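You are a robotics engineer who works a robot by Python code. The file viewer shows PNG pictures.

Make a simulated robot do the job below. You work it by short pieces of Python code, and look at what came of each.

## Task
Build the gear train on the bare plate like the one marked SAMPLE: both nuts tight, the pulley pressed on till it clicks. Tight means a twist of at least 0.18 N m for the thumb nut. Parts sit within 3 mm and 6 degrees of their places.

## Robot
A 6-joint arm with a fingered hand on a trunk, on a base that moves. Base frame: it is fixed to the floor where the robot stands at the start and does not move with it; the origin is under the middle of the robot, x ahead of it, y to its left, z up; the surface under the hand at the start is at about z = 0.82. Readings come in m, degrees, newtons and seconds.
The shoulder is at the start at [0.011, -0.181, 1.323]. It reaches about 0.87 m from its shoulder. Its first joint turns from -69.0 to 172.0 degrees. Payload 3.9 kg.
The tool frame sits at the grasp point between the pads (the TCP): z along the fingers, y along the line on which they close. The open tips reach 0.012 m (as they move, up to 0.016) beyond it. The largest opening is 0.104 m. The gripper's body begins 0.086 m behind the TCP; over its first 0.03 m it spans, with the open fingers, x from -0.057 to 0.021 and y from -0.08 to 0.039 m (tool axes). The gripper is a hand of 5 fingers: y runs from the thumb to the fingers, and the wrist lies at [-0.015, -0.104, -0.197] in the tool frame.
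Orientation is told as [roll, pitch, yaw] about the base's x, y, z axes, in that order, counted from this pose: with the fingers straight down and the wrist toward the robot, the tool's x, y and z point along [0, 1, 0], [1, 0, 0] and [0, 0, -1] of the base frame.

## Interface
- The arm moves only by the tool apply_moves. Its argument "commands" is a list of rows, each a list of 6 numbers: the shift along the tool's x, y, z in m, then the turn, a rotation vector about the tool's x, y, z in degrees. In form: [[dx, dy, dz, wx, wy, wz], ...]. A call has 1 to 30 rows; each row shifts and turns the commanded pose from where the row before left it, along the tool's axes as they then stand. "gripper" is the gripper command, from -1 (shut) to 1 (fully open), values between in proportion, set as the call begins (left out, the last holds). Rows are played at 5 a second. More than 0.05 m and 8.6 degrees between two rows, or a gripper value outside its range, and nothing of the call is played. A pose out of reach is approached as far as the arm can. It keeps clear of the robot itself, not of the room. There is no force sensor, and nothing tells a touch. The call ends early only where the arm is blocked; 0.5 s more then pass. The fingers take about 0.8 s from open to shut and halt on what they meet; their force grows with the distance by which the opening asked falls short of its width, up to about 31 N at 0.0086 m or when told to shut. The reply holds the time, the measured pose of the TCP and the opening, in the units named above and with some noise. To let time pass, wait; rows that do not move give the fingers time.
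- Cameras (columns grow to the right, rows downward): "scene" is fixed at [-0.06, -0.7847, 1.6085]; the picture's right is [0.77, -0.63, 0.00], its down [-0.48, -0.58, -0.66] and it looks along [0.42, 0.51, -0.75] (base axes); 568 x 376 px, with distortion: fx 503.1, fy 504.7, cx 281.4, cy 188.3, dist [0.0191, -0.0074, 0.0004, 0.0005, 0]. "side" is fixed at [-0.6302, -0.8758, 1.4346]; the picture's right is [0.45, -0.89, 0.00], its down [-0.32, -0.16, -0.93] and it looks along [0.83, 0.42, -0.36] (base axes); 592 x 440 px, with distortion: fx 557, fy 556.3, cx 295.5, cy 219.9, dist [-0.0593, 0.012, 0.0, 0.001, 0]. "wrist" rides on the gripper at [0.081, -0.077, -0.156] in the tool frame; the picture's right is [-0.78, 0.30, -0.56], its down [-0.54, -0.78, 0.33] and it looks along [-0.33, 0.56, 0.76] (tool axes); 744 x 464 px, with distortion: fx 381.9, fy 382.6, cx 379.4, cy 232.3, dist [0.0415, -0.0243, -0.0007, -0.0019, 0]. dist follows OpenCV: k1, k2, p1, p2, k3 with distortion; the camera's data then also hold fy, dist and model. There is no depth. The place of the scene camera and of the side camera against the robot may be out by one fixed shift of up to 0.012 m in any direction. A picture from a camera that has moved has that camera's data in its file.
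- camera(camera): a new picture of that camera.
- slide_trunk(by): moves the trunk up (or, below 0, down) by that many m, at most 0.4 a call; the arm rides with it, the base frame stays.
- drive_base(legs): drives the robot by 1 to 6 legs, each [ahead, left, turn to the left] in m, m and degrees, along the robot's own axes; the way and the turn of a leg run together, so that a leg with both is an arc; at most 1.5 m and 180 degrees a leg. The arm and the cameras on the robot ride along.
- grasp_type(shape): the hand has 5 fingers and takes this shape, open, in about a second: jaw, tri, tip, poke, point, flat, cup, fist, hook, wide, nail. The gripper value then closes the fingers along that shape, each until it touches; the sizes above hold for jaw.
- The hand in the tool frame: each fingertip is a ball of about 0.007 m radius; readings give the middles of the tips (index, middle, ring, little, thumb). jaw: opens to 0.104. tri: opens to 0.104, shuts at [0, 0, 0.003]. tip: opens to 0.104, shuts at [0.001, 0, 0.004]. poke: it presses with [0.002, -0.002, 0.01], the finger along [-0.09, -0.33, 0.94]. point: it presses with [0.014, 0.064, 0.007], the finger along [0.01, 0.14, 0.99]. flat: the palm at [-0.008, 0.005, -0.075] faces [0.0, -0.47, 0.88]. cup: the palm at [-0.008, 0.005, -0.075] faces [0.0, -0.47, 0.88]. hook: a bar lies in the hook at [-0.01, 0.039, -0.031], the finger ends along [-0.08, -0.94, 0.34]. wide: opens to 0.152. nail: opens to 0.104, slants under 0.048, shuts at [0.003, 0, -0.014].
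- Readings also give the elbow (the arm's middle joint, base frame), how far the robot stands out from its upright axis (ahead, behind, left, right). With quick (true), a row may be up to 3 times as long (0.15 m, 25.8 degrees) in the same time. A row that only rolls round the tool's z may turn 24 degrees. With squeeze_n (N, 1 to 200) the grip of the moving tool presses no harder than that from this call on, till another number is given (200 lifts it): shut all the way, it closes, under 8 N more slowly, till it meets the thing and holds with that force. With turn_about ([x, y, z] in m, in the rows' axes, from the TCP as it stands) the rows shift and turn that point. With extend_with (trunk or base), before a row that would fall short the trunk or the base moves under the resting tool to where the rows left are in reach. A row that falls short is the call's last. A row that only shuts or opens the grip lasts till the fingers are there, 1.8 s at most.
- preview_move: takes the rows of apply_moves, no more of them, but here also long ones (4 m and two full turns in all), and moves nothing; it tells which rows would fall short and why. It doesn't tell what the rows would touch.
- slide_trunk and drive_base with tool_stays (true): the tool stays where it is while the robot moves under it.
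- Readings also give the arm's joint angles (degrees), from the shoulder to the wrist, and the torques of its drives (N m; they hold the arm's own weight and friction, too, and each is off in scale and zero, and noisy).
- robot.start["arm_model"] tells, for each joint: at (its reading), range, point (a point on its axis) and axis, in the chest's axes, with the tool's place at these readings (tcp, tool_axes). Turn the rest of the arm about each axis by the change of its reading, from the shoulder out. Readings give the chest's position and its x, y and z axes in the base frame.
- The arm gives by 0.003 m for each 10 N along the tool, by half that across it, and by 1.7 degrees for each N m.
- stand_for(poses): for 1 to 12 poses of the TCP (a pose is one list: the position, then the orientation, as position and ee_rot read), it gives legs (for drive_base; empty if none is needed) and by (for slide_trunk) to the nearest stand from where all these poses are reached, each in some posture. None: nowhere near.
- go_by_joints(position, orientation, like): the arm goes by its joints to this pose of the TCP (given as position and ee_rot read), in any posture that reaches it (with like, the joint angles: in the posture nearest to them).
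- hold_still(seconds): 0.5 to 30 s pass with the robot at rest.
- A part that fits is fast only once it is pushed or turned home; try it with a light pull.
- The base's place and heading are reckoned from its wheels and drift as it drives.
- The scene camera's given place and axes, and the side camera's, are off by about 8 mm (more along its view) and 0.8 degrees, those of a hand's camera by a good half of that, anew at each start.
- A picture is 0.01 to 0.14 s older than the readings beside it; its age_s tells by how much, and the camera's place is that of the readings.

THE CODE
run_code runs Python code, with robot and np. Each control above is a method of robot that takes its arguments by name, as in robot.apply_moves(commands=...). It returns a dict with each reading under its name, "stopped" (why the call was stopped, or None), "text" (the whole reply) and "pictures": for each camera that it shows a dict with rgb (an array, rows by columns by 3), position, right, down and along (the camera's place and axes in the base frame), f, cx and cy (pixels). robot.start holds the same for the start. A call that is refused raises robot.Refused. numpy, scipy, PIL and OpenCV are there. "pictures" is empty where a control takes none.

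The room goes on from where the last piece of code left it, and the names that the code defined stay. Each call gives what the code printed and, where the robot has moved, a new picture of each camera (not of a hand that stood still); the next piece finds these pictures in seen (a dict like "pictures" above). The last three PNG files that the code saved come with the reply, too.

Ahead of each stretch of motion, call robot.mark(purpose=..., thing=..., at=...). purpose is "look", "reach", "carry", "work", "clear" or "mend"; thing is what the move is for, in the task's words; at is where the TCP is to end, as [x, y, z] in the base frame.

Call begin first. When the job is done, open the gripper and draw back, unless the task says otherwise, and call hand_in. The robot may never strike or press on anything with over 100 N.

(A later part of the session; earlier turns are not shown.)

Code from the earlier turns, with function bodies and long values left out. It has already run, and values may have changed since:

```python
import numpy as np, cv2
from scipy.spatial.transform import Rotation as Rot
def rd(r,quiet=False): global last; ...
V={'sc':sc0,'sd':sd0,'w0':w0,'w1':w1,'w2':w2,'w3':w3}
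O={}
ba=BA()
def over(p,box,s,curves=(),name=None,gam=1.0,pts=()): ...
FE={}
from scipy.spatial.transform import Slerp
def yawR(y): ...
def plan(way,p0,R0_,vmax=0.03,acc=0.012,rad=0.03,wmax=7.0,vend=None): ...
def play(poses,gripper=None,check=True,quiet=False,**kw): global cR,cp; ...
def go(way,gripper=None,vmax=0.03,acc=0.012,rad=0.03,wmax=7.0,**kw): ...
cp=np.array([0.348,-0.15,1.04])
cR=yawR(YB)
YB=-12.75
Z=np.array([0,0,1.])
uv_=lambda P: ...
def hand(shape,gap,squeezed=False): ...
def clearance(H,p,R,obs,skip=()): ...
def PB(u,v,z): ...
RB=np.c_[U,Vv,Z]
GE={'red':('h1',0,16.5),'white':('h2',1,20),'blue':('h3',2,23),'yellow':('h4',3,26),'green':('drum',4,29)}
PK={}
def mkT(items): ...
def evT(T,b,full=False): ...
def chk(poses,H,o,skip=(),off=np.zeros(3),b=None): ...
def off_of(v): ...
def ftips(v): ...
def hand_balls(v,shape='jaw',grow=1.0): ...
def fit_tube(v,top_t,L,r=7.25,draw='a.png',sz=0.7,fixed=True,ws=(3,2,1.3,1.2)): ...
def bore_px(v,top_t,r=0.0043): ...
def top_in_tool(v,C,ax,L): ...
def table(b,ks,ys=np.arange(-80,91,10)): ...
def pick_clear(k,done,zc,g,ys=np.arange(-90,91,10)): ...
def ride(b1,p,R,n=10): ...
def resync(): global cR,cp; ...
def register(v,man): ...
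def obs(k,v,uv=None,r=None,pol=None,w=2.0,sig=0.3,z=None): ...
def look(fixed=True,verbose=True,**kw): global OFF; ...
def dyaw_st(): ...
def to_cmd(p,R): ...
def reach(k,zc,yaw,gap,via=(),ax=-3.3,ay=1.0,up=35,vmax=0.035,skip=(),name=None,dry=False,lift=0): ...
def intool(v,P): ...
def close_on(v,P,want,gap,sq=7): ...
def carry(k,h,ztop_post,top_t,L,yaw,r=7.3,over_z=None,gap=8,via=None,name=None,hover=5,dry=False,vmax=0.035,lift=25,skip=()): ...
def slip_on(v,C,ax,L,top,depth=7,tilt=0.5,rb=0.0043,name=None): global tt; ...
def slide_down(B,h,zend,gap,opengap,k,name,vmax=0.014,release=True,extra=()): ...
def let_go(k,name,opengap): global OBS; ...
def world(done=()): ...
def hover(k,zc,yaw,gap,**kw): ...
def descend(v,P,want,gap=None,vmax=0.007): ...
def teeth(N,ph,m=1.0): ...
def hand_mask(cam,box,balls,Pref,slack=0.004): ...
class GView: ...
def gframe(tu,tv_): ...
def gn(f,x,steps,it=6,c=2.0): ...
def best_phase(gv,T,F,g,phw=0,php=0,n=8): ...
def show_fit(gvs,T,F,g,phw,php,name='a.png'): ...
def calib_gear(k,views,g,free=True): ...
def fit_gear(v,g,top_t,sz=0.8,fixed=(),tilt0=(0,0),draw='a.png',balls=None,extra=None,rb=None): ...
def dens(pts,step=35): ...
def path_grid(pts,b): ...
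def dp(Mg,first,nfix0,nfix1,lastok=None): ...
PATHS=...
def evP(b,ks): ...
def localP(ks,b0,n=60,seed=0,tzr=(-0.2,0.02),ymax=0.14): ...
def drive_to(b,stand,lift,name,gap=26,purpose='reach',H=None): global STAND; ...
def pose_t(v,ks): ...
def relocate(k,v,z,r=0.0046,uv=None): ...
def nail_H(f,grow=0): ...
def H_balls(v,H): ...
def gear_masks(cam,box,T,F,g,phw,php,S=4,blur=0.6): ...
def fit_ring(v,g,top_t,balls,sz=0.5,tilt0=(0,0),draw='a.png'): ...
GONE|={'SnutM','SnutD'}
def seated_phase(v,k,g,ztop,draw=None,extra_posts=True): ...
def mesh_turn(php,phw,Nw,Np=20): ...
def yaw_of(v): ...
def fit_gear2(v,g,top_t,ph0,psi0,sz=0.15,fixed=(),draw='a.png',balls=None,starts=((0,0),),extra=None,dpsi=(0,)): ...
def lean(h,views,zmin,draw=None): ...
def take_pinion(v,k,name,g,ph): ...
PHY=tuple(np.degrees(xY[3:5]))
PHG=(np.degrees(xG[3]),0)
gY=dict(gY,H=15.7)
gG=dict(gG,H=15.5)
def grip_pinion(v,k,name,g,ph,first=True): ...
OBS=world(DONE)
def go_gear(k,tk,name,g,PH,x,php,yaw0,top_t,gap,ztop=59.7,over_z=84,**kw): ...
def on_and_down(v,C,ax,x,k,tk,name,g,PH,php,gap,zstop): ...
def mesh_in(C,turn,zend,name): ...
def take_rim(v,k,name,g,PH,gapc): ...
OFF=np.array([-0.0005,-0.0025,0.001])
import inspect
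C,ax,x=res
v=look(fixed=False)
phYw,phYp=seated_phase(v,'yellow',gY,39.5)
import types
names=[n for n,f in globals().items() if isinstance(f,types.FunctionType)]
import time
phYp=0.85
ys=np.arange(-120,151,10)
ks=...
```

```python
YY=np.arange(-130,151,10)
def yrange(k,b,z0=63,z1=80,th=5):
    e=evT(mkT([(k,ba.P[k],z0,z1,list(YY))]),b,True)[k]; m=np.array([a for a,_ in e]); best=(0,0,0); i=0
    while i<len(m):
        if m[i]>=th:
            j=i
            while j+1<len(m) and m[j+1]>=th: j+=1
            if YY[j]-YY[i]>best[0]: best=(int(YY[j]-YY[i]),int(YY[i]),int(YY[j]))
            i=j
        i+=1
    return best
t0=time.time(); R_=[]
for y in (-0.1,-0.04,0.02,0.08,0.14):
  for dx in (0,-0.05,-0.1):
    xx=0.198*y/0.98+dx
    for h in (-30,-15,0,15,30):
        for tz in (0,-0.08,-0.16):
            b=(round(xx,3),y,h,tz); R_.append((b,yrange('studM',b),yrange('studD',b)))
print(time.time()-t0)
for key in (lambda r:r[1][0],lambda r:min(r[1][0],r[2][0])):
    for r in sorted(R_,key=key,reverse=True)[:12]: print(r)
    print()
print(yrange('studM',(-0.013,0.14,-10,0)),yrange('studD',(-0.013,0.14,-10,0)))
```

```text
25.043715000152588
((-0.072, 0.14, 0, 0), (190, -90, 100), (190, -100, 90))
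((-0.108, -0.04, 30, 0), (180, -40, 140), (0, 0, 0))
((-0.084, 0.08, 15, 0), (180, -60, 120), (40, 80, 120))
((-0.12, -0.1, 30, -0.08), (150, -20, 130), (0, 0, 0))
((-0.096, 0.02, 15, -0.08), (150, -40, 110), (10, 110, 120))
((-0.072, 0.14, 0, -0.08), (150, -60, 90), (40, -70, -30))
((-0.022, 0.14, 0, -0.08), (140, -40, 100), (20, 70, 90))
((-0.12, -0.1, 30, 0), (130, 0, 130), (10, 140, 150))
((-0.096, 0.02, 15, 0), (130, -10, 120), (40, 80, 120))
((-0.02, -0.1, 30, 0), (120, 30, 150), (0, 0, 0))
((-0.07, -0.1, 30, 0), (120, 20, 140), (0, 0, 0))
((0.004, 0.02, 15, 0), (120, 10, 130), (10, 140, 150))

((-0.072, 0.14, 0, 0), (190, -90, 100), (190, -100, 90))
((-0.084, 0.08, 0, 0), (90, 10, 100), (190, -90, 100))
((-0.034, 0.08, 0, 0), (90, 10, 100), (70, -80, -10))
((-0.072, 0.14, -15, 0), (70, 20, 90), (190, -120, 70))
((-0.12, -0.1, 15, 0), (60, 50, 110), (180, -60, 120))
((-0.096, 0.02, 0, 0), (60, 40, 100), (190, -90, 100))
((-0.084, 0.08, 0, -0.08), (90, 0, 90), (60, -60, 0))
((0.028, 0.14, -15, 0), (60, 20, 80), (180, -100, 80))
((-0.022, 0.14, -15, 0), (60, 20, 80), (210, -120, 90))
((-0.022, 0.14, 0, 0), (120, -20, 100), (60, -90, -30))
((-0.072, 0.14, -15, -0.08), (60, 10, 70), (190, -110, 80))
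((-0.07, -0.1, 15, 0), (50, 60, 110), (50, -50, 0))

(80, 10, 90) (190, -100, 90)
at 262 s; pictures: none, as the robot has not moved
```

```python
ks=[('green',12,60),('drum',36,100),('slA',28,70),('slB',28,70),('studD',42,125),('studM',42,125),('studD',63,80),('studM',63,80),('nutA',-4,40),('nutB',-4,40),('pul',-4,40),('b3',2,40),('h3',52,80)]
ys=np.arange(-110,111,10)
for b in [(-0.072,0.14,0,0),(-0.05,0.14,-4,0),(-0.06,0.14,-4,0.02),(-0.03,0.14,-4,0.02)]: table(b,ks,ys)
print(last['chest position'],last['robot x, y, heading'])
print([k for k in last])
```

```text
(-0.072, 0.14, 0, 0)
        -110 -100 -90 -80 -70 -60 -50 -40 -30 -20 -10   0  10  20  30  40  50  60  70  80  90 100 110
green   -50 -50 -50 -50 -50 -50 -50 -50 -50 -50 -50 -50 -50 -50 -50 -50 -50 -50 -50 -50 -50 -50 -50
drum     -2   2   6  10  14  18  23  29  36  37  37  33  30  30  31  34  37  39  29  19  11   4 -50
slA       9  13  17  22  28  35  39  32  24  16   5   4   6  20  26  28  26  16 -50 -50 -50 -50 -50
slB      17  20  24  29  35  40  34  27  20   8  13 -50  21  25  23  10 -50 -50 -50 -50 -50 -50 -50
studD    -2   1   5   9  13  18  24  32  32  24  14 -50 -50   8  19  26  31  34  25  15 -50 -50 -50
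studM    -9  -5   0   4   5   4   4   5   7  10  14  20  25  29  30  32  31  28  23  17  10   3  -3
studD     4   7  11  15  20  25  30  37  44  41  36  32  31  32  33  35  36  36  26  17  10 -50 -50
studM    -4   0   5   8   6   5   5   6   8  11  16  21  28  33  35  37  35  31  26  20  14   7   1
nutA    -50 -50 -50   7   7   8   9  10  13  15  18  21  24  29  32  35  37  35  31   9 -50 -50 -50
nutB    -50 -50 -50 -50 -50 -50 -50 -50 -50 -50 -50 -50 -50 -50 -50 -50 -50 -50 -50 -50 -50 -50 -50
pul      11  27  35  40  41  40  36  33  29 -50  26  24  14 -50 -50 -50 -50 -50 -50 -50 -50 -50 -50
b3      -50 -50 -50  28  29  31  33  35  38  41  44  46  48  50  43  33  18 -50 -50 -50 -50 -50 -50
h3       -2   2   6  10  14  18  22  26  30  35  35  35  36  37  40  43  46  39  31  23  15   7   1
(-0.05, 0.14, -4, 0)
        -110 -100 -90 -80 -70 -60 -50 -40 -30 -20 -10   0  10  20  30  40  50  60  70  80  90 100 110
green   -50 -50 -50 -50 -50 -50 -50 -50 -50 -50 -50 -50 -50 -50 -50 -50 -50 -50 -50 -50 -50 -50 -50
drum     -1   2   6  10  14  18  23  28  34  36  36  37  38  37  38  40  42  35  26  17   9   2 -50
slA       9  13  17  21  27  33  41  40  34  28  24  22  24  28  31  32  29  20 -50 -50 -50 -50 -50
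slB      16  19  23  28  34  41  41  36  30  26  24  25  27  29  26  16 -50 -50 -50 -50 -50 -50 -50
studD    -2   2   5   9  13  18  23  29  37  34  28  24  22  25  29  33  36  32  22  13   5 -50 -50
studM    -8  -4   1  -1  -3  -4  -4  -3  -1   2   7  12  18  24  28  28  26  23  19  13   7   0  -6
studD     4   8  11  15  20  24  30  35  42  42  42  40  39  38  39  40  40  33  24  16   9 -50 -50
studM    -3   1   2   0  -2  -3  -4  -3   0   3   8  14  20  26  33  33  31  27  22  17  10   4  -2
nutA    -50 -50   1   1   1   1   2   4   6   8  11  14  18  22  26  29  31  32  28  22 -50 -50 -50
nutB    -50 -50 -50 -50 -50 -50 -50 -50 -50 -50 -50 -50 -50 -50 -50 -50 -50 -50 -50 -50 -50 -50 -50
pul      19  31  35  40  46  44  41  38  34  31  30  26  18 -50 -50 -50 -50 -50 -50 -50 -50 -50 -50
b3      -50 -50  19  23  24  25  27  30  33  36  39  43  45  47  46  39  26 -50 -50 -50 -50 -50 -50
h3       -2   2   7  11  15  19  21  23  27  32  34  34  34  36  38  42  41  35  27  20  12   5  -2
(-0.06, 0.14, -4, 0.02)
        -110 -100 -90 -80 -70 -60 -50 -40 -30 -20 -10   0  10  20  30  40  50  60  70  80  90 100 110
green   -50 -50 -50 -50 -50 -50 -50 -50 -50 -50 -50 -50 -50 -50 -50 -50 -50 -50 -50 -50 -50 -50 -50
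drum      3   6  10  14  18  22  27  31  36  41  40  41  42  45  46  46  42  34  25  17  10 -50 -50
slA      13  17  21  25  30  36  42  50  46  42  38  36  36  36  36  32  23   0 -50 -50 -50 -50 -50
slB      21  23  27  31  37  43  49  45  41  37  35  34  33  30  21 -50 -50 -50 -50 -50 -50 -50 -50
studD     2   5   9  13  17  21  26  32  38  41  41  37  36  36  37  39  40  30  21  11 -50 -50 -50
studM    -5  -1   2   0  -1  -3  -3  -2   0   3   7  11  17  23  28  29  28  24  20  14   8   2  -4
studD     8  12  15  19  24  28  33  38  44  47  47  48  48  46  45  44  41  32  24  17 -50 -50 -50
studM     0   3   2   1  -1  -2  -3  -2   0   3   7  13  18  25  30  35  32  29  24  18  12   6   1
nutA    -50 -50 -50   2   2   2   3   4   6   9  12  15  18  22  25  28  30  31  22 -50 -50 -50 -50
nutB    -50 -50 -50 -50 -50 -50 -50 -50 -50 -50 -50 -50 -50 -50 -50 -50 -50 -50 -50 -50 -50 -50 -50
pul     -50  19  31  38  43  45  45  41  37  32  28  20 -50 -50 -50 -50 -50 -50 -50 -50 -50 -50 -50
b3      -50 -50 -50  17  23  24  26  29  31  34  37  41  43  45  39  26 -50 -50 -50 -50 -50 -50 -50
h3        2   6  10  15  19  19  20  22  25  29  34  38  39  40  43  45  40  34  27  20  13   6   1
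(-0.03, 0.14, -4, 0.02)
        -110 -100 -90 -80 -70 -60 -50 -40 -30 -20 -10   0  10  20  30  40  50  60  70  80  90 100 110
green   -50 -50 -50 -50 -50 -50 -50 -50 -50 -50 -50 -50 -50 -50 -50 -50 -50 -50 -50 -50 -50 -50 -50
drum     -1   3   7  11  16  20  25  31  36  35  35  36  34  34  35  37  40  40  30  20  12   4  -2
slA      10  14  18  24  30  37  44  38  32  25  20  19  22  26  30  31  29  21 -50 -50 -50 -50 -50
slB      17  21  25  30  37  44  40  34  28  23  22  23  26  28  26  16 -50 -50 -50 -50 -50 -50 -50
studD    -2   2   6  10  15  20  26  33  36  28  21  14  11  16  23  29  33  36  26  16   8 -50 -50
studM    -8  -3  -1  -4  -6  -7  -7  -6  -4   0   4  10  16  22  26  28  30  27  22  16  10   3  -4
studD     5   8  12  17  22  27  33  39  41  41  41  38  36  36  37  39  40  37  28  19  11   5 -50
studM    -2   2  -1  -3  -5  -6  -6  -5  -3   1   5  11  18  24  31  33  34  31  26  20  13   6   0
nutA    -50 -50   1   1   1   1   2   3   4   6   8  11  15  20  25  29  32  34  29  25   5 -50 -50
nutB    -50 -50 -50 -50 -50 -50 -50 -50 -50 -50 -50 -50 -50 -50 -50 -50 -50 -50 -50 -50 -50 -50 -50
pul      22  33  37  42  46  44  41  37  33  30  29  25  16 -50 -50 -50 -50 -50 -50 -50 -50 -50 -50
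b3      -50 -50  22  23  24  26  28  30  31  34  37  41  45  48  48  42  31  11 -50 -50 -50 -50 -50
h3       -1   3   8  12  17  17  19  21  25  30  33  33  33  35  37  40  44  39  31  23  15   7   1
[-0.1649, -0.1451, 1.3234] [-0.1411, -0.1299, 28.9]
['stopped', 'text', 'time_s', 'position', 'ee_rot', 'finger_gap', 'shape', 'fingertips', 'joint angles', 'joint torques', 'elbow', "joints allow a turn about the tool's z of", 'trunk travel left (down, up)', 'robot x, y, heading', 'stands out', 'chest position', 'chest axes']
at 262 s; pictures: none, as the robot has not moved
```

```python
ys=np.arange(-60,91,10)
for b in [(0.0,0.02,20,0),(0.0,0.05,15,0),(0.01,0.08,12,0),(0.02,0.13,10,0),(-0.01,-0.03,22,0),(0.0,0.05,25,0),(-0.02,0.05,25,0),(0.0,0.1,20,0),(-0.03,0.0,30,0)]: table(b,[('green',10,100)],ys)
for k,o in OBS.items():
    if k in ('screen',) or k.startswith('S') or k.startswith('samp') : print(k,o)
print(list(OBS.keys()))
print(last['stands out'])
```

```text
(0.0, 0.02, 20, 0)
        -60 -50 -40 -30 -20 -10   0  10  20  30  40  50  60  70  80  90
green   -50   8   9  10  12  14  16  19  22  26  29  32  34  33  25 -50
(0.0, 0.05, 15, 0)
        -60 -50 -40 -30 -20 -10   0  10  20  30  40  50  60  70  80  90
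green   -50   5   6   7   8  11  13  16  19  22  25  28  31  27 -50 -50
(0.01, 0.08, 12, 0)
        -60 -50 -40 -30 -20 -10   0  10  20  30  40  50  60  70  80  90
green   -50   4   5   6   8  10  13  16  19  22  25  28  30  26 -50 -50
(0.02, 0.13, 10, 0)
        -60 -50 -40 -30 -20 -10   0  10  20  30  40  50  60  70  80  90
green     7   8   9  11  13  15  18  21  24  28  31  33  34  23 -50 -50
(-0.01, -0.03, 22, 0)
        -60 -50 -40 -30 -20 -10   0  10  20  30  40  50  60  70  80  90
green   -50 -50   6   7   8  10  12  15  18  21  24  27  30  32  19 -50
(0.0, 0.05, 25, 0)
        -60 -50 -40 -30 -20 -10   0  10  20  30  40  50  60  70  80  90
green    18  20  21  22  24  27  30  33  36  40  40  39  37  34  31  18
(-0.02, 0.05, 25, 0)
        -60 -50 -40 -30 -20 -10   0  10  20  30  40  50  60  70  80  90
green   -50  21  22  23  25  27  30  33  37  40  41  41  38  33  16 -50
(0.0, 0.1, 20, 0)
        -60 -50 -40 -30 -20 -10   0  10  20  30  40  50  60  70  80  90
green    19  19  21  22  24  27  30  33  37  40  40  39  36  33  17 -50
(-0.03, 0.0, 30, 0)
        -60 -50 -40 -30 -20 -10   0  10  20  30  40  50  60  70  80  90
green   -50  17  23  24  26  28  31  34  37  41  42  42  40  37  23 -50
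screen ('box', array([ 0.5097, -0.3919,  0.8922]), array([[ 0.9753,  0.2207,  0.    ],
       [-0.2207,  0.9753,  0.    ],
       [ 0.    ,  0.    ,  1.    ]]), array([0.003, 0.07 , 0.056]))
sample ('box', array([ 0.5401, -0.3936,  0.8822]), array([[ 0.9753,  0.2207,  0.    ],
       [-0.2207,  0.9753,  0.    ],
       [ 0.    ,  0.    ,  1.    ]]), array([0.014, 0.125, 0.05 ]))
['studM', 'h1', 'h2', 'h3', 'drum', 'studD', 'plate', 'board', 'bridge', 'screen', 'sample', 'splate', 'rack', 'bench', 'h4', 'red', 'redP', 'white', 'whiteP', 'blue', 'blueP', 'yellow', 'yellowP', 'green', 'greenP', 'sp1', 'sp2', 'sp3', 'sp4', 'slA', 'slB', 'nutA', 'nutB', 'pul', 'pg6', 'pg7', 'pg8', 'pg1', 'pg2', 'pg3', 'pg4', 'pg5']
[0.422, 0.32, 0.284, 0.472]
at 262 s; pictures: none, as the robot has not moved
```

```python
bG=(-0.015,0.08,22.0)
table(bG+(0,),[('green',10,100)],np.arange(-30,71,10))
ps=plan([(cp+0.075*Z,cR)],cp,cR,vmax=0.025,acc=0.012); chk(ps,hand('jaw',56),OBS,skip=('yellow','yellowP'),off=OFF)
v=drive_to(bG,'s5',75,'green gear',gap=56)
```

```text
(-0.015, 0.08, 22.0, 0)
        -30 -20 -10   0  10  20  30  40  50  60  70
green    23  25  27  30  33  37  40  41  40  38  29
rows 5 clear (14.6, 'index', 'blue') at 0 ik min 17 at 4
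[(np.float64(-0.8), np.float64(6.0), np.float64(106.8)), (np.float64(22.1), np.float64(61.8), np.float64(106.8)), (np.float64(44.1), np.float64(117.8), np.float64(106.8)), (np.float64(65.3), np.float64(173.9), np.float64(106.8))]
(31.20366265641477, 'thumb', 'studM')
t 263.4 p [0.3742, -0.305, 0.9586] e [0.5, 0.1, -6.3] err mm [-0.9 -1.  -0.5] gap 0.0548 q [-16.0, 44.9, 0.0, 127.2, 11.7, -81.8, 60.0] tq [3.74, 9.66, 0.4, 5.8, -1.19, 0.45, 0.03]
None [-0.0174, 0.088, 21.8] [0.4798, -0.1489, 0.9595] [0.3, 0.2, -13.0]
{'b0': (np.float64(364.0), np.float64(297.0)), 'b1': (np.float64(404.0), np.float64(321.0)), 'b2': (np.float64(430.0), np.float64(336.0)), 'b3': (np.float64(457.0), np.float64(352.0)), 'b4': (np.float64(485.0), np.float64(368.0)), 'b5': (np.float64(513.0), np.float64(385.0)), 'b6': (np.float64(542.0), np.float64(402.0)), 'green': (np.float64(238.0), np.float64(51.0)), 'nutA': (np.float64(307.0), np.float64(289.0)), 'pg6': (np.float64(589.0), np.float64(425.0)), 'SnutM': (np.float64(662.0), np.float64(366.0))}
at 265 s; pictures: scene, wrist, side
```

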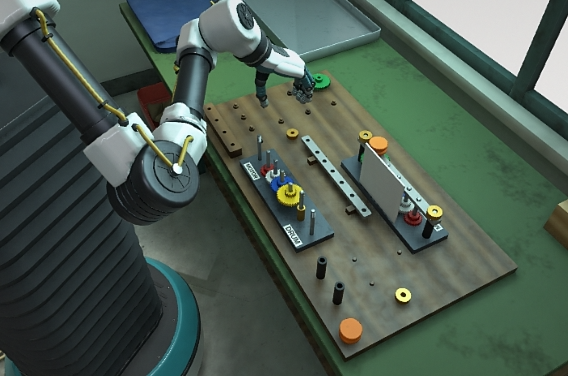

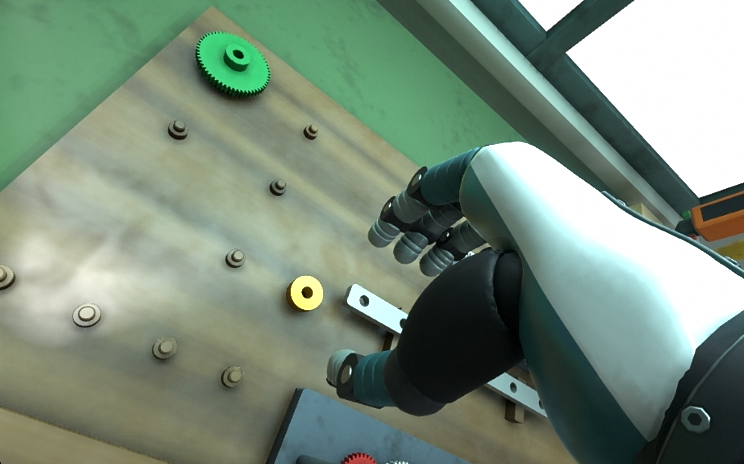

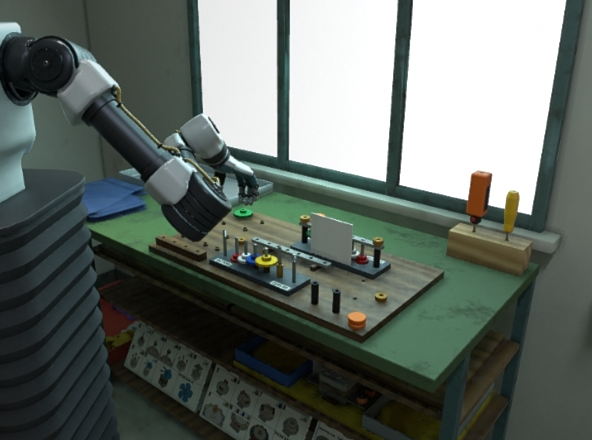

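```python
print(FE.keys(),GONE)
register(v,{'b0':(364,300),'nutA':(307,292),'green':(237,54),'b5':(513.5,387)})
OFF=off_of(v)[0]; print(OFF*1e3,[k for k,vv in O if vv==v])
cam=ba.cam(v)
for k in ba.P:
    if (ba.P[k]-cam.t)@cam.R[:,2]>0.05:
        p=cam.proj(ba.P[k])
        if 0<p[0]<744 and 0<p[1]<464: print(k,np.round(p,1),O.get((k,v)),uv_(ba.P[k]))
over(V[v],(180,15,300,115),8,[],'a.png',gam=0.8)
```

```text
dict_keys(['h1', 'h2', 'h3', 'h4', 'b0', 'b1', 'b2', 'b3', 'b4', 'b5', 'b6', 'sh1', 'sh2', 'sh3', 'sh4', 'studM', 'studD', 'drum', 'sp1', 'sp2', 'sp3', 'sp4', 'blue', 'yellow', 'green', 'red', 'white', 'nutA', 'nutB', 'slA', 'slB', 'pg1', 'pg2', 'pg3', 'pg4', 'pg5', 't1', 't2', 't3', 't4', 'pg6', 'pg7', 'pg8', 'r1', 'r2', 'r3', 'r4', 'SnutM', 'SnutD']) {'blue', 'pg1', 'pg3', 'sp4', 'h1', 'pg4', 'SnutD', 'sp3', 't1', 'sp1', 'sh3', 't4', 'pg5', 'white', 'sp2', 'red', 'pg2', 'yellow', 'h3', 'h2', 't3', 't2', 'sh2', 'h4', 'sh1', 'sh4'}
he [2.2   5.29  1.42  0.246 0.111 0.006] +- [0.13  0.13  0.23  0.022 0.022 0.024]
w115 dpose [-0.19  0.34  0.82] [-0.064  0.034  0.101] b0:0.08 b1:0.06 b5:0.10 b6:0.12 green:0.04 nutA:0.03
he [2.2   5.29  1.42  0.244 0.112 0.004] +- [0.13  0.13  0.23  0.022 0.022 0.024]
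stand [ 2.  -0.5  0.2] [-0.   -0.   -0.18]
w115 tool [ 0.4822 -0.1509  0.9577] [  0.366    0.2377 -13.2252] read [0.4798, -0.1489, 0.9595] [0.3, 0.2, -13.0]
[ 2.353  -1.9626 -1.802 ] ['b0', 'b1', 'b5', 'b6', 'green', 'nutA']
studMb [301.4 462.3] None [ -1.4 136.9   0.1]
green [237.9  53.8] [237.9841  53.8557] [242.6 316.2   7.4]
yellow [286.  176.8] None [168.1 235.6   7.5]
blue [242.5 250.1] None [ 98.2 234.9   7.5]
white [638.7 371.7] None [ 227.  -273.2    1.6]
nutA [306.8 292. ] [306.8521 292.0739] [ 98.  179.5  -1.1]
sp1 [377.3 197.5] None [216.9 153.6  -6.5]
sp4 [ 85.5 302.1] None [ 27.9 286.3  23.7]
b0 [363.9 300.5] [363.8889 300.4142] [112.1 136.6   6.1]
b1 [403.7 323.5] [403.6364 323.5438] [112.5  95.5   6. ]
b3 [456.8 354.4] None [113.1  34.5   6. ]
b4 [484.7 370.6] None [113.5  -0.6   5.9]
b5 [512.9 387.2] [512.9371 387.2439] [113.8 -38.7   6. ]
b6 [541.3 403.9] [541.3051 403.7337] [114.1 -79.7   6. ]
SnutD [522.4 262.6] None [186.2  38.7  70.5]
SnutM [661.5 368.7] None [ 185.8 -177.1   70.5]
Spul [562.7 282. ] None [186.8  -0.9  80.5]
Ss1 [625.7 352.2] None [ 186.4 -136.1   57.9]
Ss2 [608.9 339.7] None [ 186.5 -107.    58. ]
bdFR [631.6 332.7] None [ 297.  -299.5  -16.3]
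SplNR [601.6 412.8] None [ 146.6 -193.2   -2. ]
SplNL [446.4 309.9] None [147.   53.8   3.6]
b2 [429.8 338.6] None [112.8  66.5   6. ]
pg2 [166.2 344.8] None [ 29.1 242.5  -5.5]
pg3 [234.7 374.1] None [ 29.4 198.6  -5.5]
pg4 [178.8 124.6] None [163.2 316.   -5.5]
pg5 [313.4 126.8] None [240.  236.6  -5.6]
pg6 [588.3 426.6] None [ 127.2 -180.1   -9.6]
at 265 s; pictures: a.png
```

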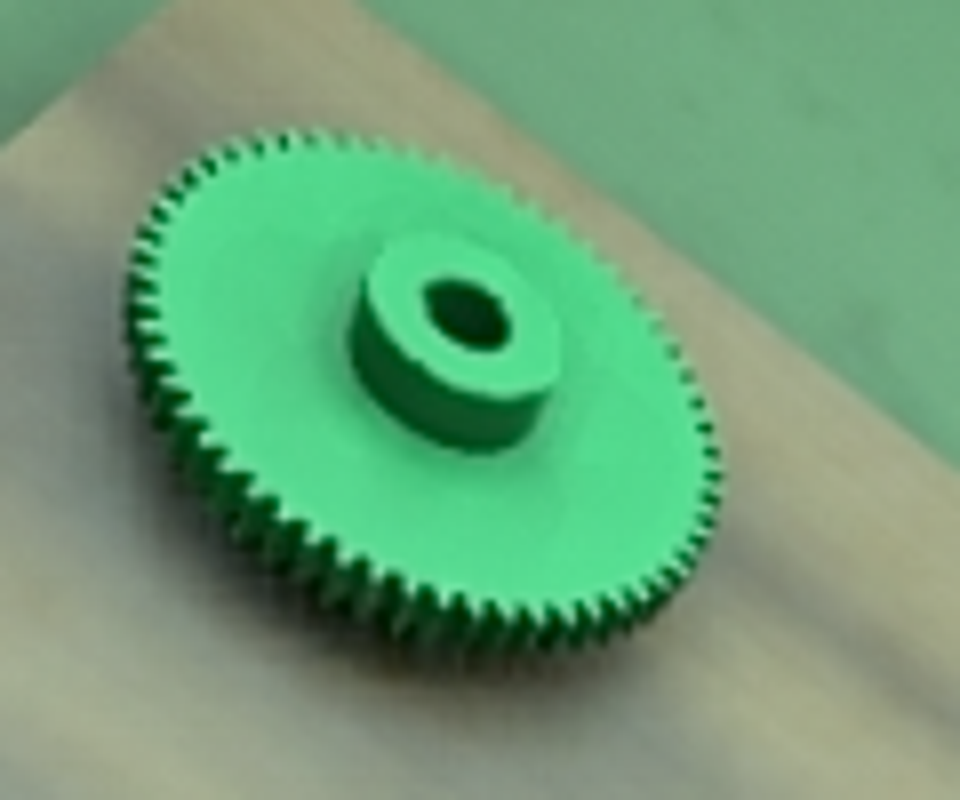

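```python
ok=reach('green',7.3+5,8,68,ay=0.3,ax=-2.7,name='green gear',up=30)
if ok:
    v=look(); print(intool(v,ba.P['green']),[k for k,vv in O if vv==v]); over(V[v],(280,170,480,390),5,[],'a.png',gam=0.8)
```

```text
rows 12 clear (27.8, 'thumb', 'pg4') at 11 ik min 19 at 0
t 268.8 p [0.6753, -0.051, 0.8695] e [-0.2, -0.1, -4.8] err mm [-2.7 -1.3 -0.4] gap 0.0674 q [28.6, 12.8, 0.0, 66.6, -3.7, -61.1, 24.7] tq [14.33, 4.97, 0.19, 7.29, -1.0, 0.73, 0.01]
w116 dpose [ 0.02 -0.03  0.03] [-0. -0. -0.] green:0.00
w116 tool [ 0.6782 -0.0543  0.8701] [-0.1246 -0.1217 -4.9965] read [0.6753, -0.051, 0.8695] [-0.2, -0.1, -4.8]
off [ 0.3 -4.6  0.2] features 1
[-0.5  2.5 10.4] ['green']
at 269 s; pictures: scene, wrist, side, a.png
```

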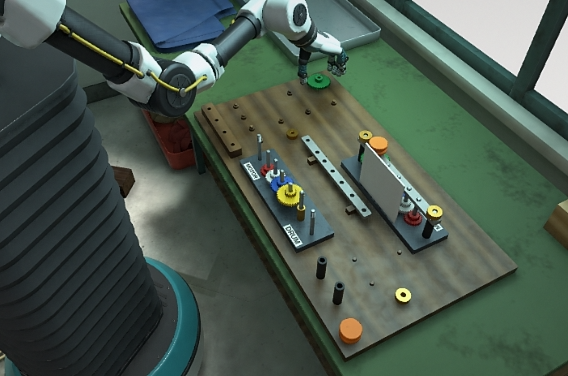

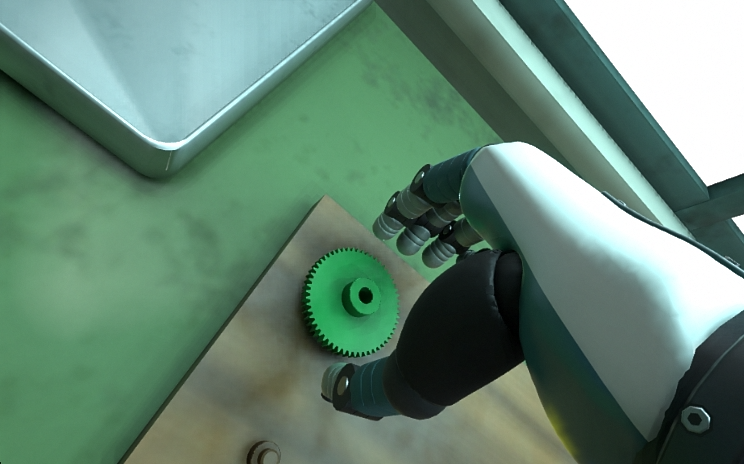

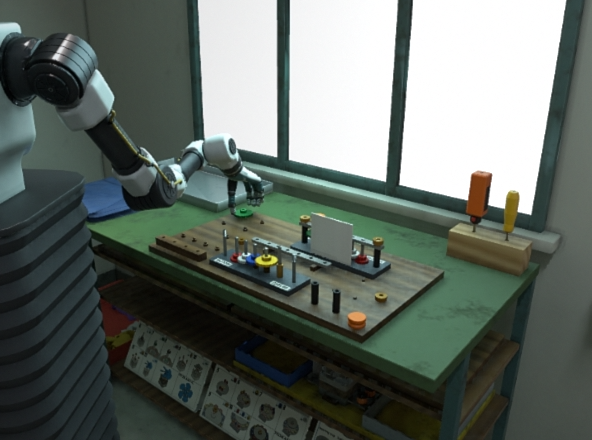

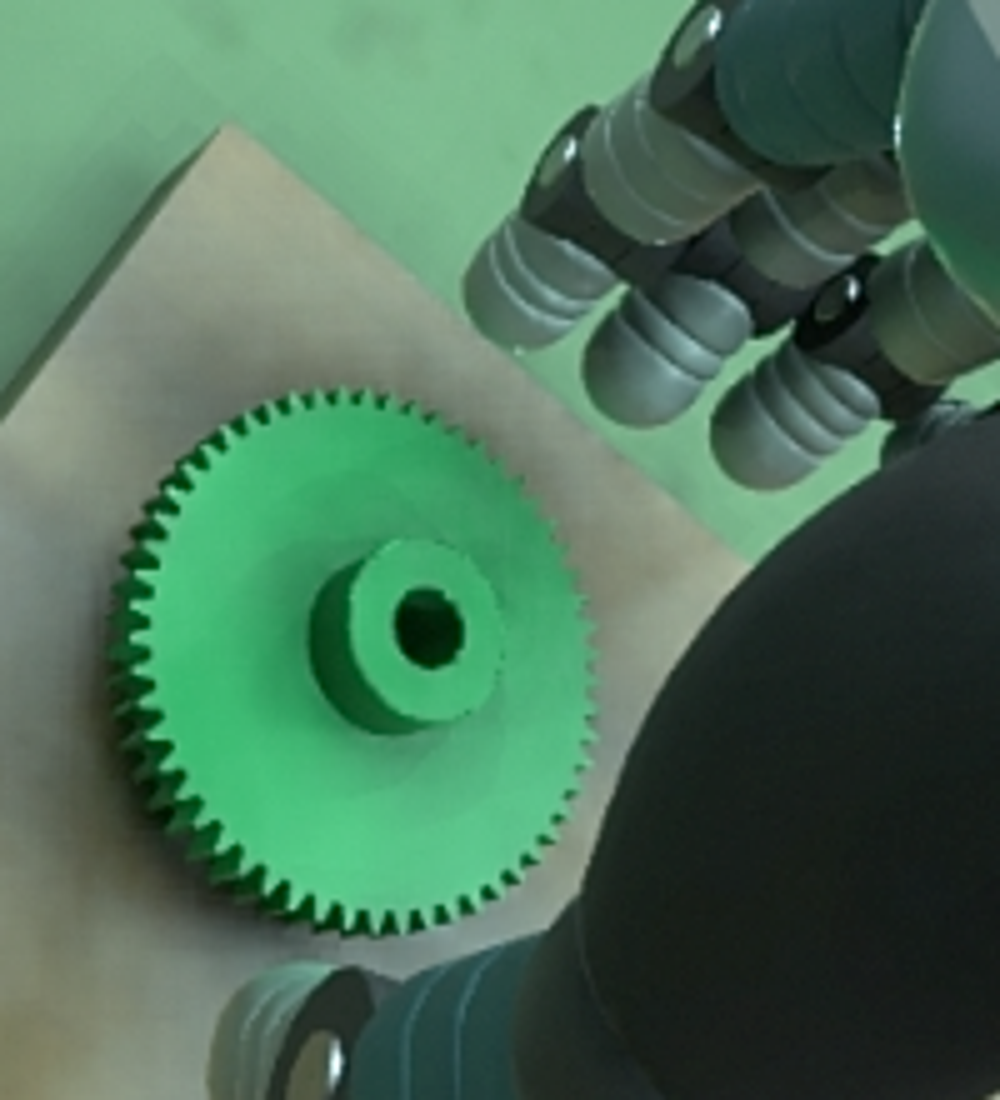

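```python
t_=intool(v,ba.P['green'])
C_,ax_,x_=fit_gear2(v,gG,t_,PHG,0,sz=5,dpsi=(0,-2,2))
print(uv_(ba.P['green']), t_)
```

```text
[242.6 316.2   7.1  -0.1   0.2  -0.1] 0.227
   [242.6 316.2   7.1   0.1   0.3  -0.2] 0.227
   [242.6 316.2   7.1  -0.1   0.2  -0.1] 0.227
top [242.6  316.22   7.06] tilt [-0.1  0.2] psi -0.1 bottom [242.6 316.2  -8.4] top in tool [-0.5  2.5 10.7]
[242.6 316.2   7.4] [-0.5  2.5 10.4]
at 269 s; pictures: a.png
```

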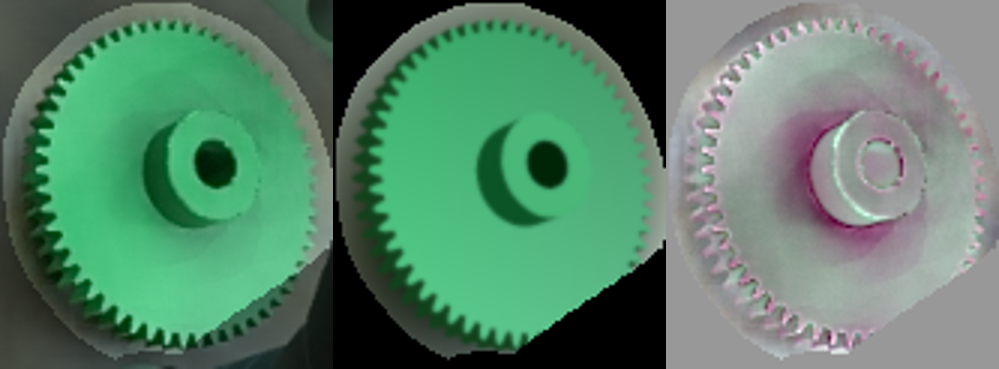

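```python
OFF=off_of(v)[0]
v,res=take_rim(v,'green','green gear',gG,PHG,45)
```

```text
t 269.8 p [0.6797, -0.0508, 0.8514] e [-0.2, -0.1, -4.8] err mm [-0.6 -3.1  0.3] gap 0.0674 q [29.3, 12.2, 0.0, 61.9, -4.5, -57.2, 25.2] tq [13.98, 4.44, 0.25, 7.85, -1.1, 0.83, 0.05]
w117 tool [ 0.6809 -0.0527  0.8518] [-0.0564 -0.1509 -4.9812] read [0.6797, -0.0508, 0.8514] [-0.2, -0.1, -4.8]
off [ 0.5 -5.   0.7] features 1
[-2.3  0.  -7.8] [387.1017 293.3861] [387.112  293.3636]
t 271.6 p [0.6785, -0.049, 0.8513] e [-0.2, -0.2, -4.8] err mm [-1.6 -1.7  0.6] gap 0.0482 q [29.3, 12.1, 0.0, 61.8, -4.7, -57.0, 25.3] tq [15.1, 4.65, 0.37, 8.05, -0.99, 0.63, -0.07]
[[0.0061, 0.0304, 0.0038], [-0.0117, 0.0319, 0.0043], [-0.0274, 0.0257, 0.0013], [-0.0427, 0.0286, -0.0122], [0.0011, -0.0326, 0.0035]]
t 272.7 p [0.6787, -0.0499, 0.863] e [-0.3, -0.2, -4.8] err mm [-1.4 -2.6  0.3] gap 0.0478 q [29.2, 12.4, 0.0, 64.3, -4.2, -59.4, 24.9] tq [14.7, 4.39, 0.11, 7.83, -0.96, 0.65, -0.02]
[[0.0061, 0.0304, 0.0038], [-0.0117, 0.0319, 0.0043], [-0.0274, 0.0257, 0.0013], [-0.0427, 0.0286, -0.0122], [0.0011, -0.0326, 0.0035]]
no features
w118 tool [ 0.6798 -0.0525  0.8626] [-0.0998 -0.1485 -4.9918] read [0.6787, -0.0499, 0.863] [-0.3, -0.2, -4.8]
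off [-0.3 -5.2 -0.1] features 0
   [242.1 314.6  18.7  -0.6  -1.9   0.2] 0.203
   [242.2 314.5  18.5  -0.6  -2.2   0.3] 0.203
   [242.2 314.5  18.5  -0.5  -2.1   0.3] 0.203
top [242.13 314.56  18.72] tilt [-0.6 -1.9] psi 0.2 bottom [242.3 315.1   3.3] top in tool [-4.1  0.4 -8.5]
at 273 s; pictures: scene, wrist, side, a.png
```

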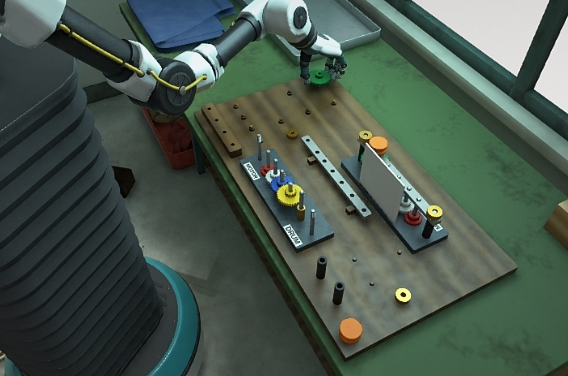

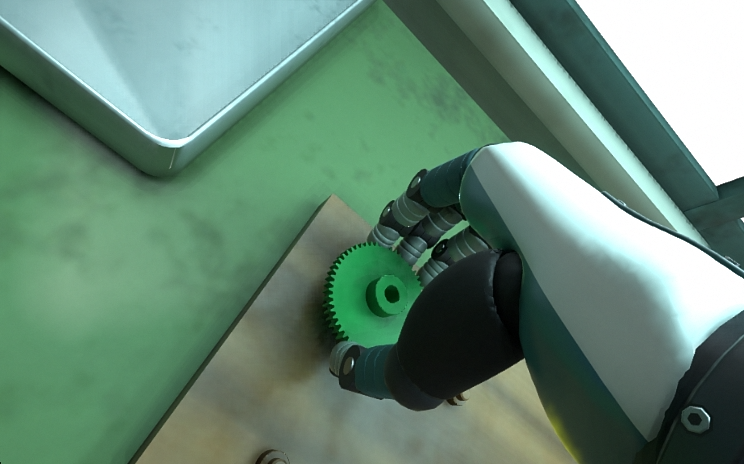

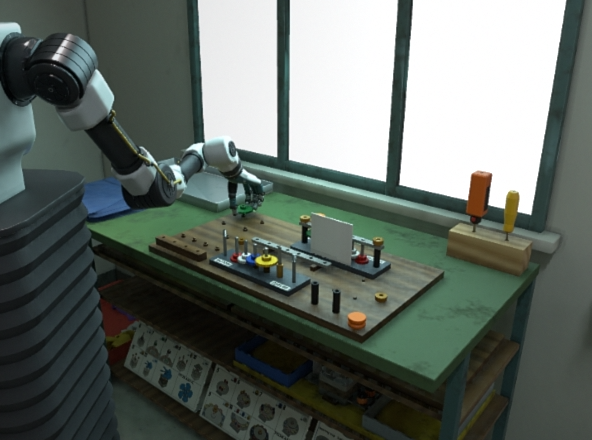

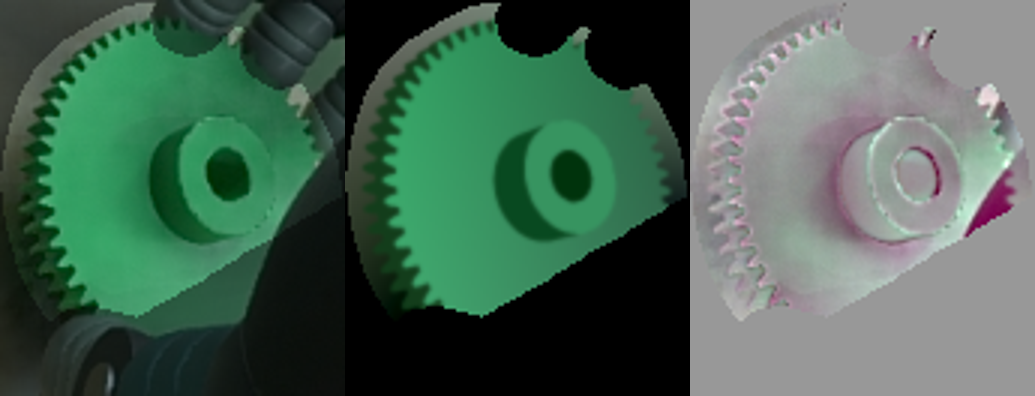

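```python
C,ax,xG=res; yG0=yaw_of(v); ttG=np.array([-4.0,0.4,-8.4]); OFF=np.array([0.5,-3.5,0])*1e-3
bL=(-0.013,0.134,-10.0)
def gearH(gap,top_t,r,L):
    Hh=hand('jaw',gap,True); Hh['part']=np.array([(top_t[0]+(r-3)*np.cos(a),top_t[1]+(r-3)*np.sin(a),top_t[2]+L-3,3) for a in np.linspace(0,6.28,40)]); return Hh
HG=gearH(48,ttG,29,15.5)
p1,R1=to_cmd(PB(153,236,110),yawR(YB+38))
sl=Slerp([0,1],Rot.from_matrix([cR,R1]))
poses=plan([(cp+0.025*Z,sl(0.1).as_matrix()),(p1,R1)],cp,cR,vmax=0.03,acc=0.007,rad=0.03)
c,m=chk(poses,HG,OBS,skip=('green','greenP','board'),off=OFF)
rp=ride(bL,p1,R1); print([tuple(uv_(p)) for p,R in rp[::3]], min(clearance(HG,p+OFF,R,OBS,('green','greenP'))[0] for p,R in rp))
if c>5 and m>8:
    robot.mark(purpose='carry',thing='green gear',at=[float(x) for x in p1])
    r=play(poses)
    if not r['bad']:
        OBS.pop('green',None); OBS.pop('greenP',None)
        v=drive_to(bL,'s6',0,'green gear',purpose='carry',H=HG); print(last['fingertips'])
```

```text
rows 11 clear (36.0, 'index', 'bench') at 0 ik min 33 at 0
[(np.float64(152.0), np.float64(239.0), np.float64(110.1)), (np.float64(127.9), np.float64(141.0), np.float64(110.1)), (np.float64(83.4), np.float64(48.9), np.float64(110.1)), (np.float64(19.8), np.float64(-33.4), np.float64(110.1))] (23.53649768458565, 'ring', 'screen')
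t 275.9 p [0.5734, -0.113, 0.9629] e [0.0, -0.1, 25.5] err mm [-1.9 -2.7  0.6] gap 0.0472 q [5.5, 42.0, 0.0, 107.9, 38.7, -71.7, 8.8] tq [9.39, 9.83, -0.03, 5.95, -0.91, 0.61, -0.05]
[(np.float64(152.0), np.float64(239.0), np.float64(110.1)), (np.float64(127.9), np.float64(141.0), np.float64(110.1)), (np.float64(83.4), np.float64(48.9), np.float64(110.1)), (np.float64(19.8), np.float64(-33.4), np.float64(110.1))]
(23.53649768458565, 'ring', 'screen')
None [-0.0097, 0.1317, -10.8] [0.3798, -0.3528, 0.9623] [-0.1, 0.0, -7.2]
{'b0': (np.float64(152.0), np.float64(72.0)), 'b1': (np.float64(205.0), np.float64(113.0)), 'b2': (np.float64(239.0), np.float64(140.0)), 'b3': (np.float64(274.0), np.float64(167.0)), 'b4': (np.float64(310.0), np.float64(195.0)), 'b5': (np.float64(346.0), np.float64(224.0)), 'b6': (np.float64(382.0), np.float64(252.0)), 'studD': (np.float64(372.0), np.float64(368.0)), 'drum': (np.float64(321.0), np.float64(329.0)), 'nutA': (np.float64(76.0), np.float64(42.0)), 'nutB': (np.float64(502.0), np.float64(394.0)), 'pg6': (np.float64(453.0), np.float64(306.0)), 'pg7': (np.float64(410.0), np.float64(370.0)), 'pg8': (np.float64(454.0), np.float64(400.0)), 'r1': (np.float64(727.0), np.float64(349.0)), 'SnutM': (np.float64(528.0), np.float64(235.0))}
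[[0.0059, 0.0308, 0.0042], [-0.0106, 0.0324, 0.003], [-0.0274, 0.0257, 0.0013], [-0.0427, 0.0286, -0.0122], [0.0014, -0.0322, 0.0024]]
at 278 s; pictures: scene, wrist, side
```

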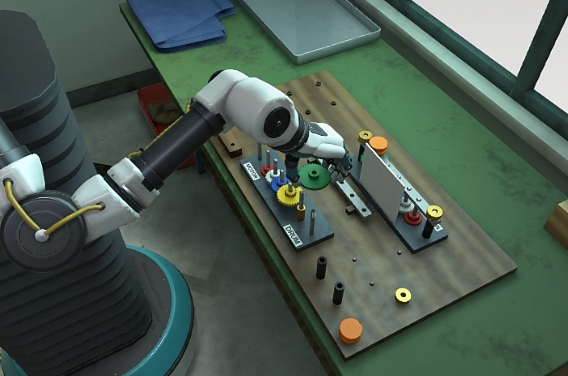

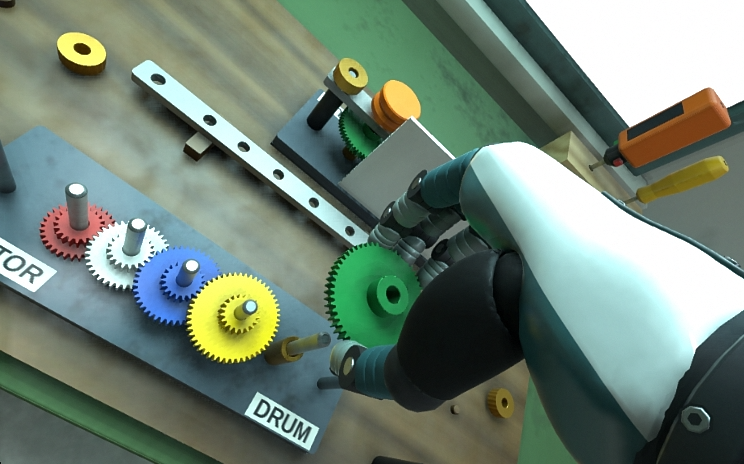

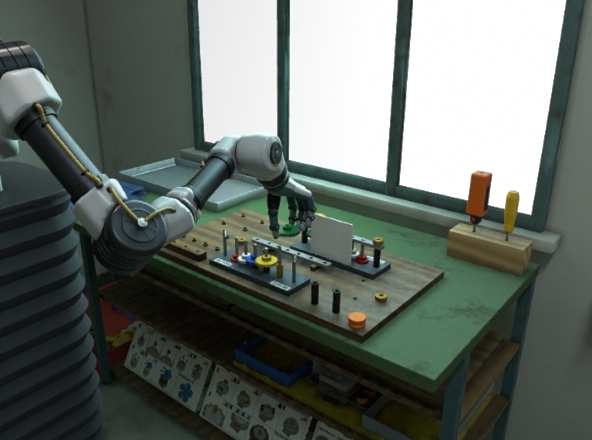

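```python
register(v,{'b0':(158,79),'b1':(209.5,120),'b2':(243.5,147),'b3':(278,174),'b4':(314,202),'b5':(350,231),'nutA':(83,48.5),'nutB':(505,402)})
OFF=off_of(v)[0]; print(OFF*1e3,[k for k,vv in O if vv==v])
C,ax,x=fit_gear2(v,gG,ttG,PHG,xG[5]+yaw_of(v)-yG0,dpsi=(0,-2,2),sz=0.4); print(xG[5]+yaw_of(v)-yG0)
cam=ba.cam(v); print(cam.proj(ba.P['drum']),uv_(ba.P['drum']))
over(V[v],(230,290,400,400),7,[],'b.png',gam=0.7)
```

```text
he [2.2   5.29  1.41  0.245 0.111 0.004] +- [0.13  0.13  0.23  0.022 0.022 0.023]
w119 dpose [-0.03 -0.27  0.13] [-0.046 -0.063  0.044] b0:0.07 b1:0.04 b2:0.05 b3:0.04 b4:0.11 b5:0.10 nutA:0.07 nutB:0.09 pg8:0.03
he [2.2   5.29  1.41  0.245 0.111 0.004] +- [0.13  0.13  0.23  0.022 0.022 0.023]
stand [5.2 3.4 0. ] [-0.   -0.    0.38]
w119 tool [ 0.3851 -0.3511  0.9628] [-0.0392  0.0954 -6.9363] read [0.3798, -0.3528, 0.9623] [-0.1, 0.0, -7.2]
[5.322  1.679  0.4755] ['b0', 'b1', 'b2', 'b3', 'b4', 'b5', 'nutA', 'nutB', 'pg8']
   [ 21.1 -42.6 118.9  -0.5  -1.3  -1.6] 0.279
   [ 21.2 -42.7 118.7  -0.8  -1.2  -1.5] 0.279
   [ 21.1 -42.6 118.9  -0.5  -1.5  -1.5] 0.28
top [ 21.08 -42.6  118.9 ] tilt [-0.5 -1.3] psi -1.6 bottom [ 21.2 -42.2 103.5] top in tool [-4.9  0.9 -8.4]
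-1.7077592977252412
[324.9447 338.663 ] [  0.4 -38.1  76.1]
at 278 s; pictures: a.png, b.png
```

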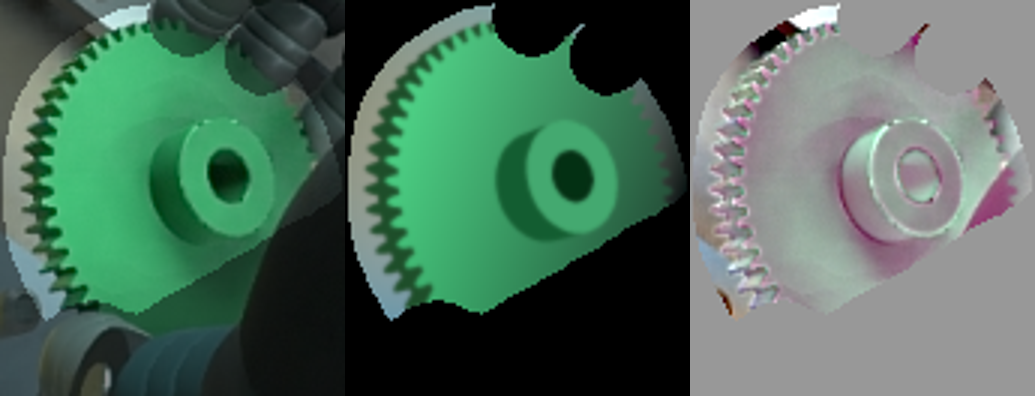

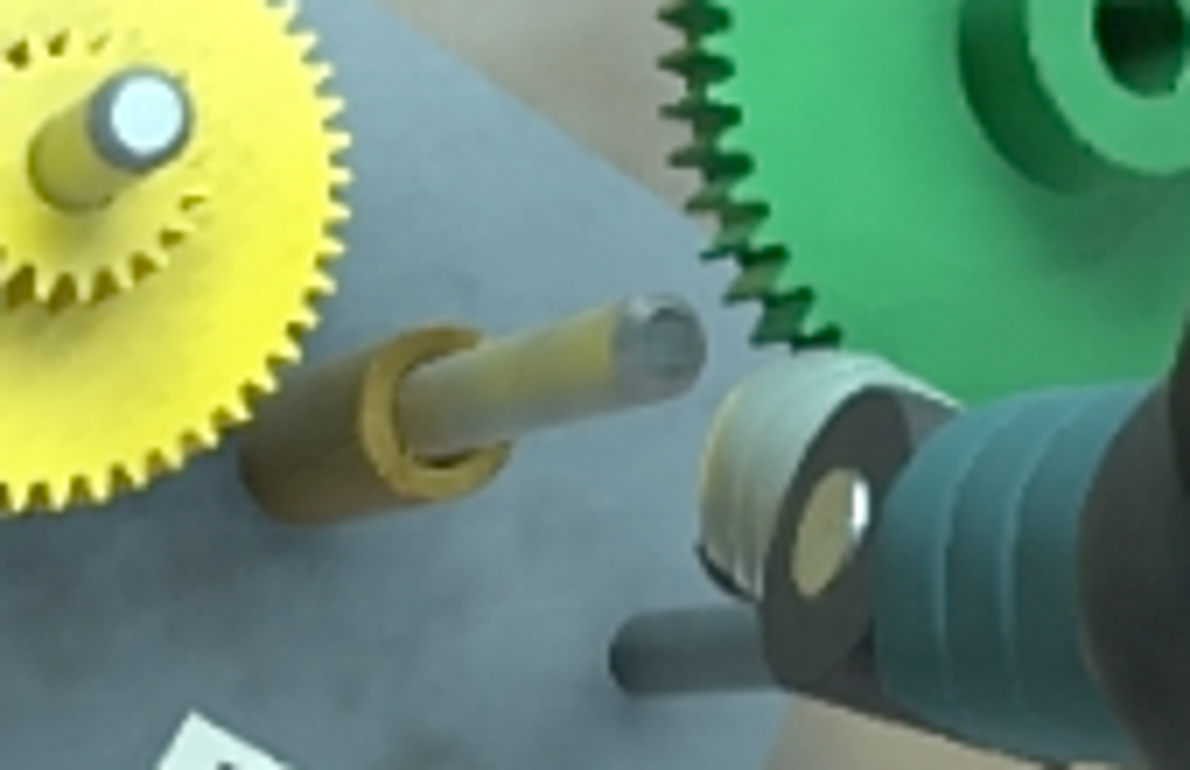

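```python
print(seated_phase(v,'yellow',gY,39.3))
from PIL import Image
def zoom(v,c,h=22,s=12,gam=0.55):
    im=V[v]['rgb'] if isinstance(v,str) else v['rgb']; x0,y0=int(c[0]-h),int(c[1]-h); a=np.clip(im[max(y0,0):y0+2*h,max(x0,0):x0+2*h]/255.,0,1)**gam
    return np.array(Image.fromarray((a*255).astype('uint8')).resize((2*h*s,2*h*s),Image.BICUBIC))
Image.fromarray(np.hstack([zoom('w116',(366,296),16),zoom('w117',(387,293),16),zoom('w118',(392,295),16),zoom('w119',(393,295),16)])).save('a.png')
for h in ('h1','h2','h3','h4'):
    try: print(h,lean(h,[v],42))
    except Exception as e: print(h,e)
```

```text
yellow offset [-0.41  0.47 -2.53] phase [  1.4 -15.8] cost 0.63
(np.float64(1.3779776818570497), np.float64(-15.764806235005494))
h1 top offset [-0.85 -0.53 59.9 ] [0.05 0.05 0.09]
h1 [ 0.3938 -0.2164  0.912 ]
h2 top offset [ 1.24  0.39 59.88] [0.07 0.05 0.1 ]
h2 [ 0.3898 -0.2442  0.912 ]
h3 top offset [-1.56  1.88 59.9 ] [0.06 0.05 0.09]
h3 [ 0.3806 -0.2734  0.912 ]
h4 top offset [-2.76  1.81 59.9 ] [0.08 0.07 0.09]
h4 [ 0.372  -0.3076  0.912 ]
at 278 s; pictures: a.png
```

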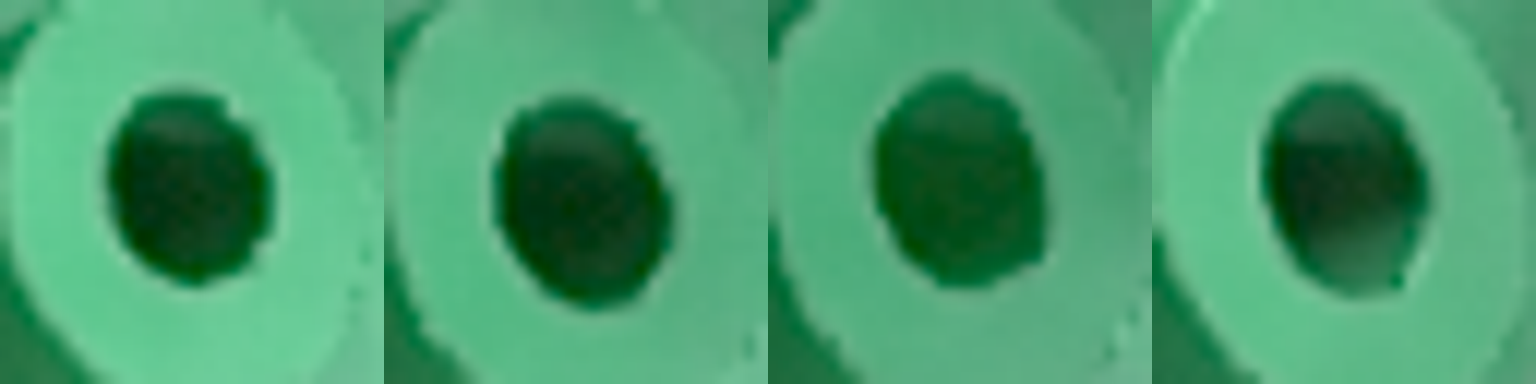

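```python
def seated2(views,k,g,ztop,ph,draw=None,more=None):
    h=GE[k][0]; T=ba.P[h]+ztop*1e-3*Z; gvs=[]
    for vv in views:
        balls=hand_balls(vv)+[(ba.P[p]+z*1e-3*Z+RB@np.array([-1.2,1,0])*1e-3*z/50*(p==h),0.0052) for p in ('h1','h2','h3','h4','drum') for z in np.arange(ztop+3,60 if p!='drum' else 76,2.)]+(more.get(vv,[]) if more else [])
        gvs.append(GView(ba.cam(vv),V[vv],T,g,balls))
    ph=np.radians(ph)
    f=lambda x:np.concatenate([gv.res(T+RB@x[:3]*1e-3,gframe(x[5],x[6]),g,x[3],x[4]) for gv in gvs]+[np.repeat(x[2]/0.3,10),np.repeat((x[5:7]-np.degrees(x[:2]/ztop))/0.7,10)])
    x,c,sd=gn(f,[-0.8,0.6,0,ph[0],ph[1],-1,1],[.15,.15,.2,.008,.012,.6,.6],it=10); print(k,'offset',np.round(x[:3],2),'phase',np.round(np.degrees(x[3:5]),1),'tilt',np.round(x[5:],1),'cost %.2f'%c)
    if draw: show_fit(gvs,T+RB@x[:3]*1e-3,gframe(x[5],x[6]),g,x[3],x[4],draw)
    return x
for vs in (['w114'],['w119'],['w114','w119']): xs=seated2(vs,'yellow',gY,39.4,(1.1,0.9),draw='a.png')
```

```text
yellow offset [-1.01  0.72 -0.39] phase [1.3 1. ] tilt [-0.  -0.2] cost 0.45
yellow offset [-1.39  0.96  0.64] phase [1.3 1.2] tilt [-0.2  0.3] cost 0.53
yellow offset [-1.23  0.88  0.09] phase [1.3 1.2] tilt [-0.2  0.1] cost 0.50
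at 278 s; pictures: a.png
```

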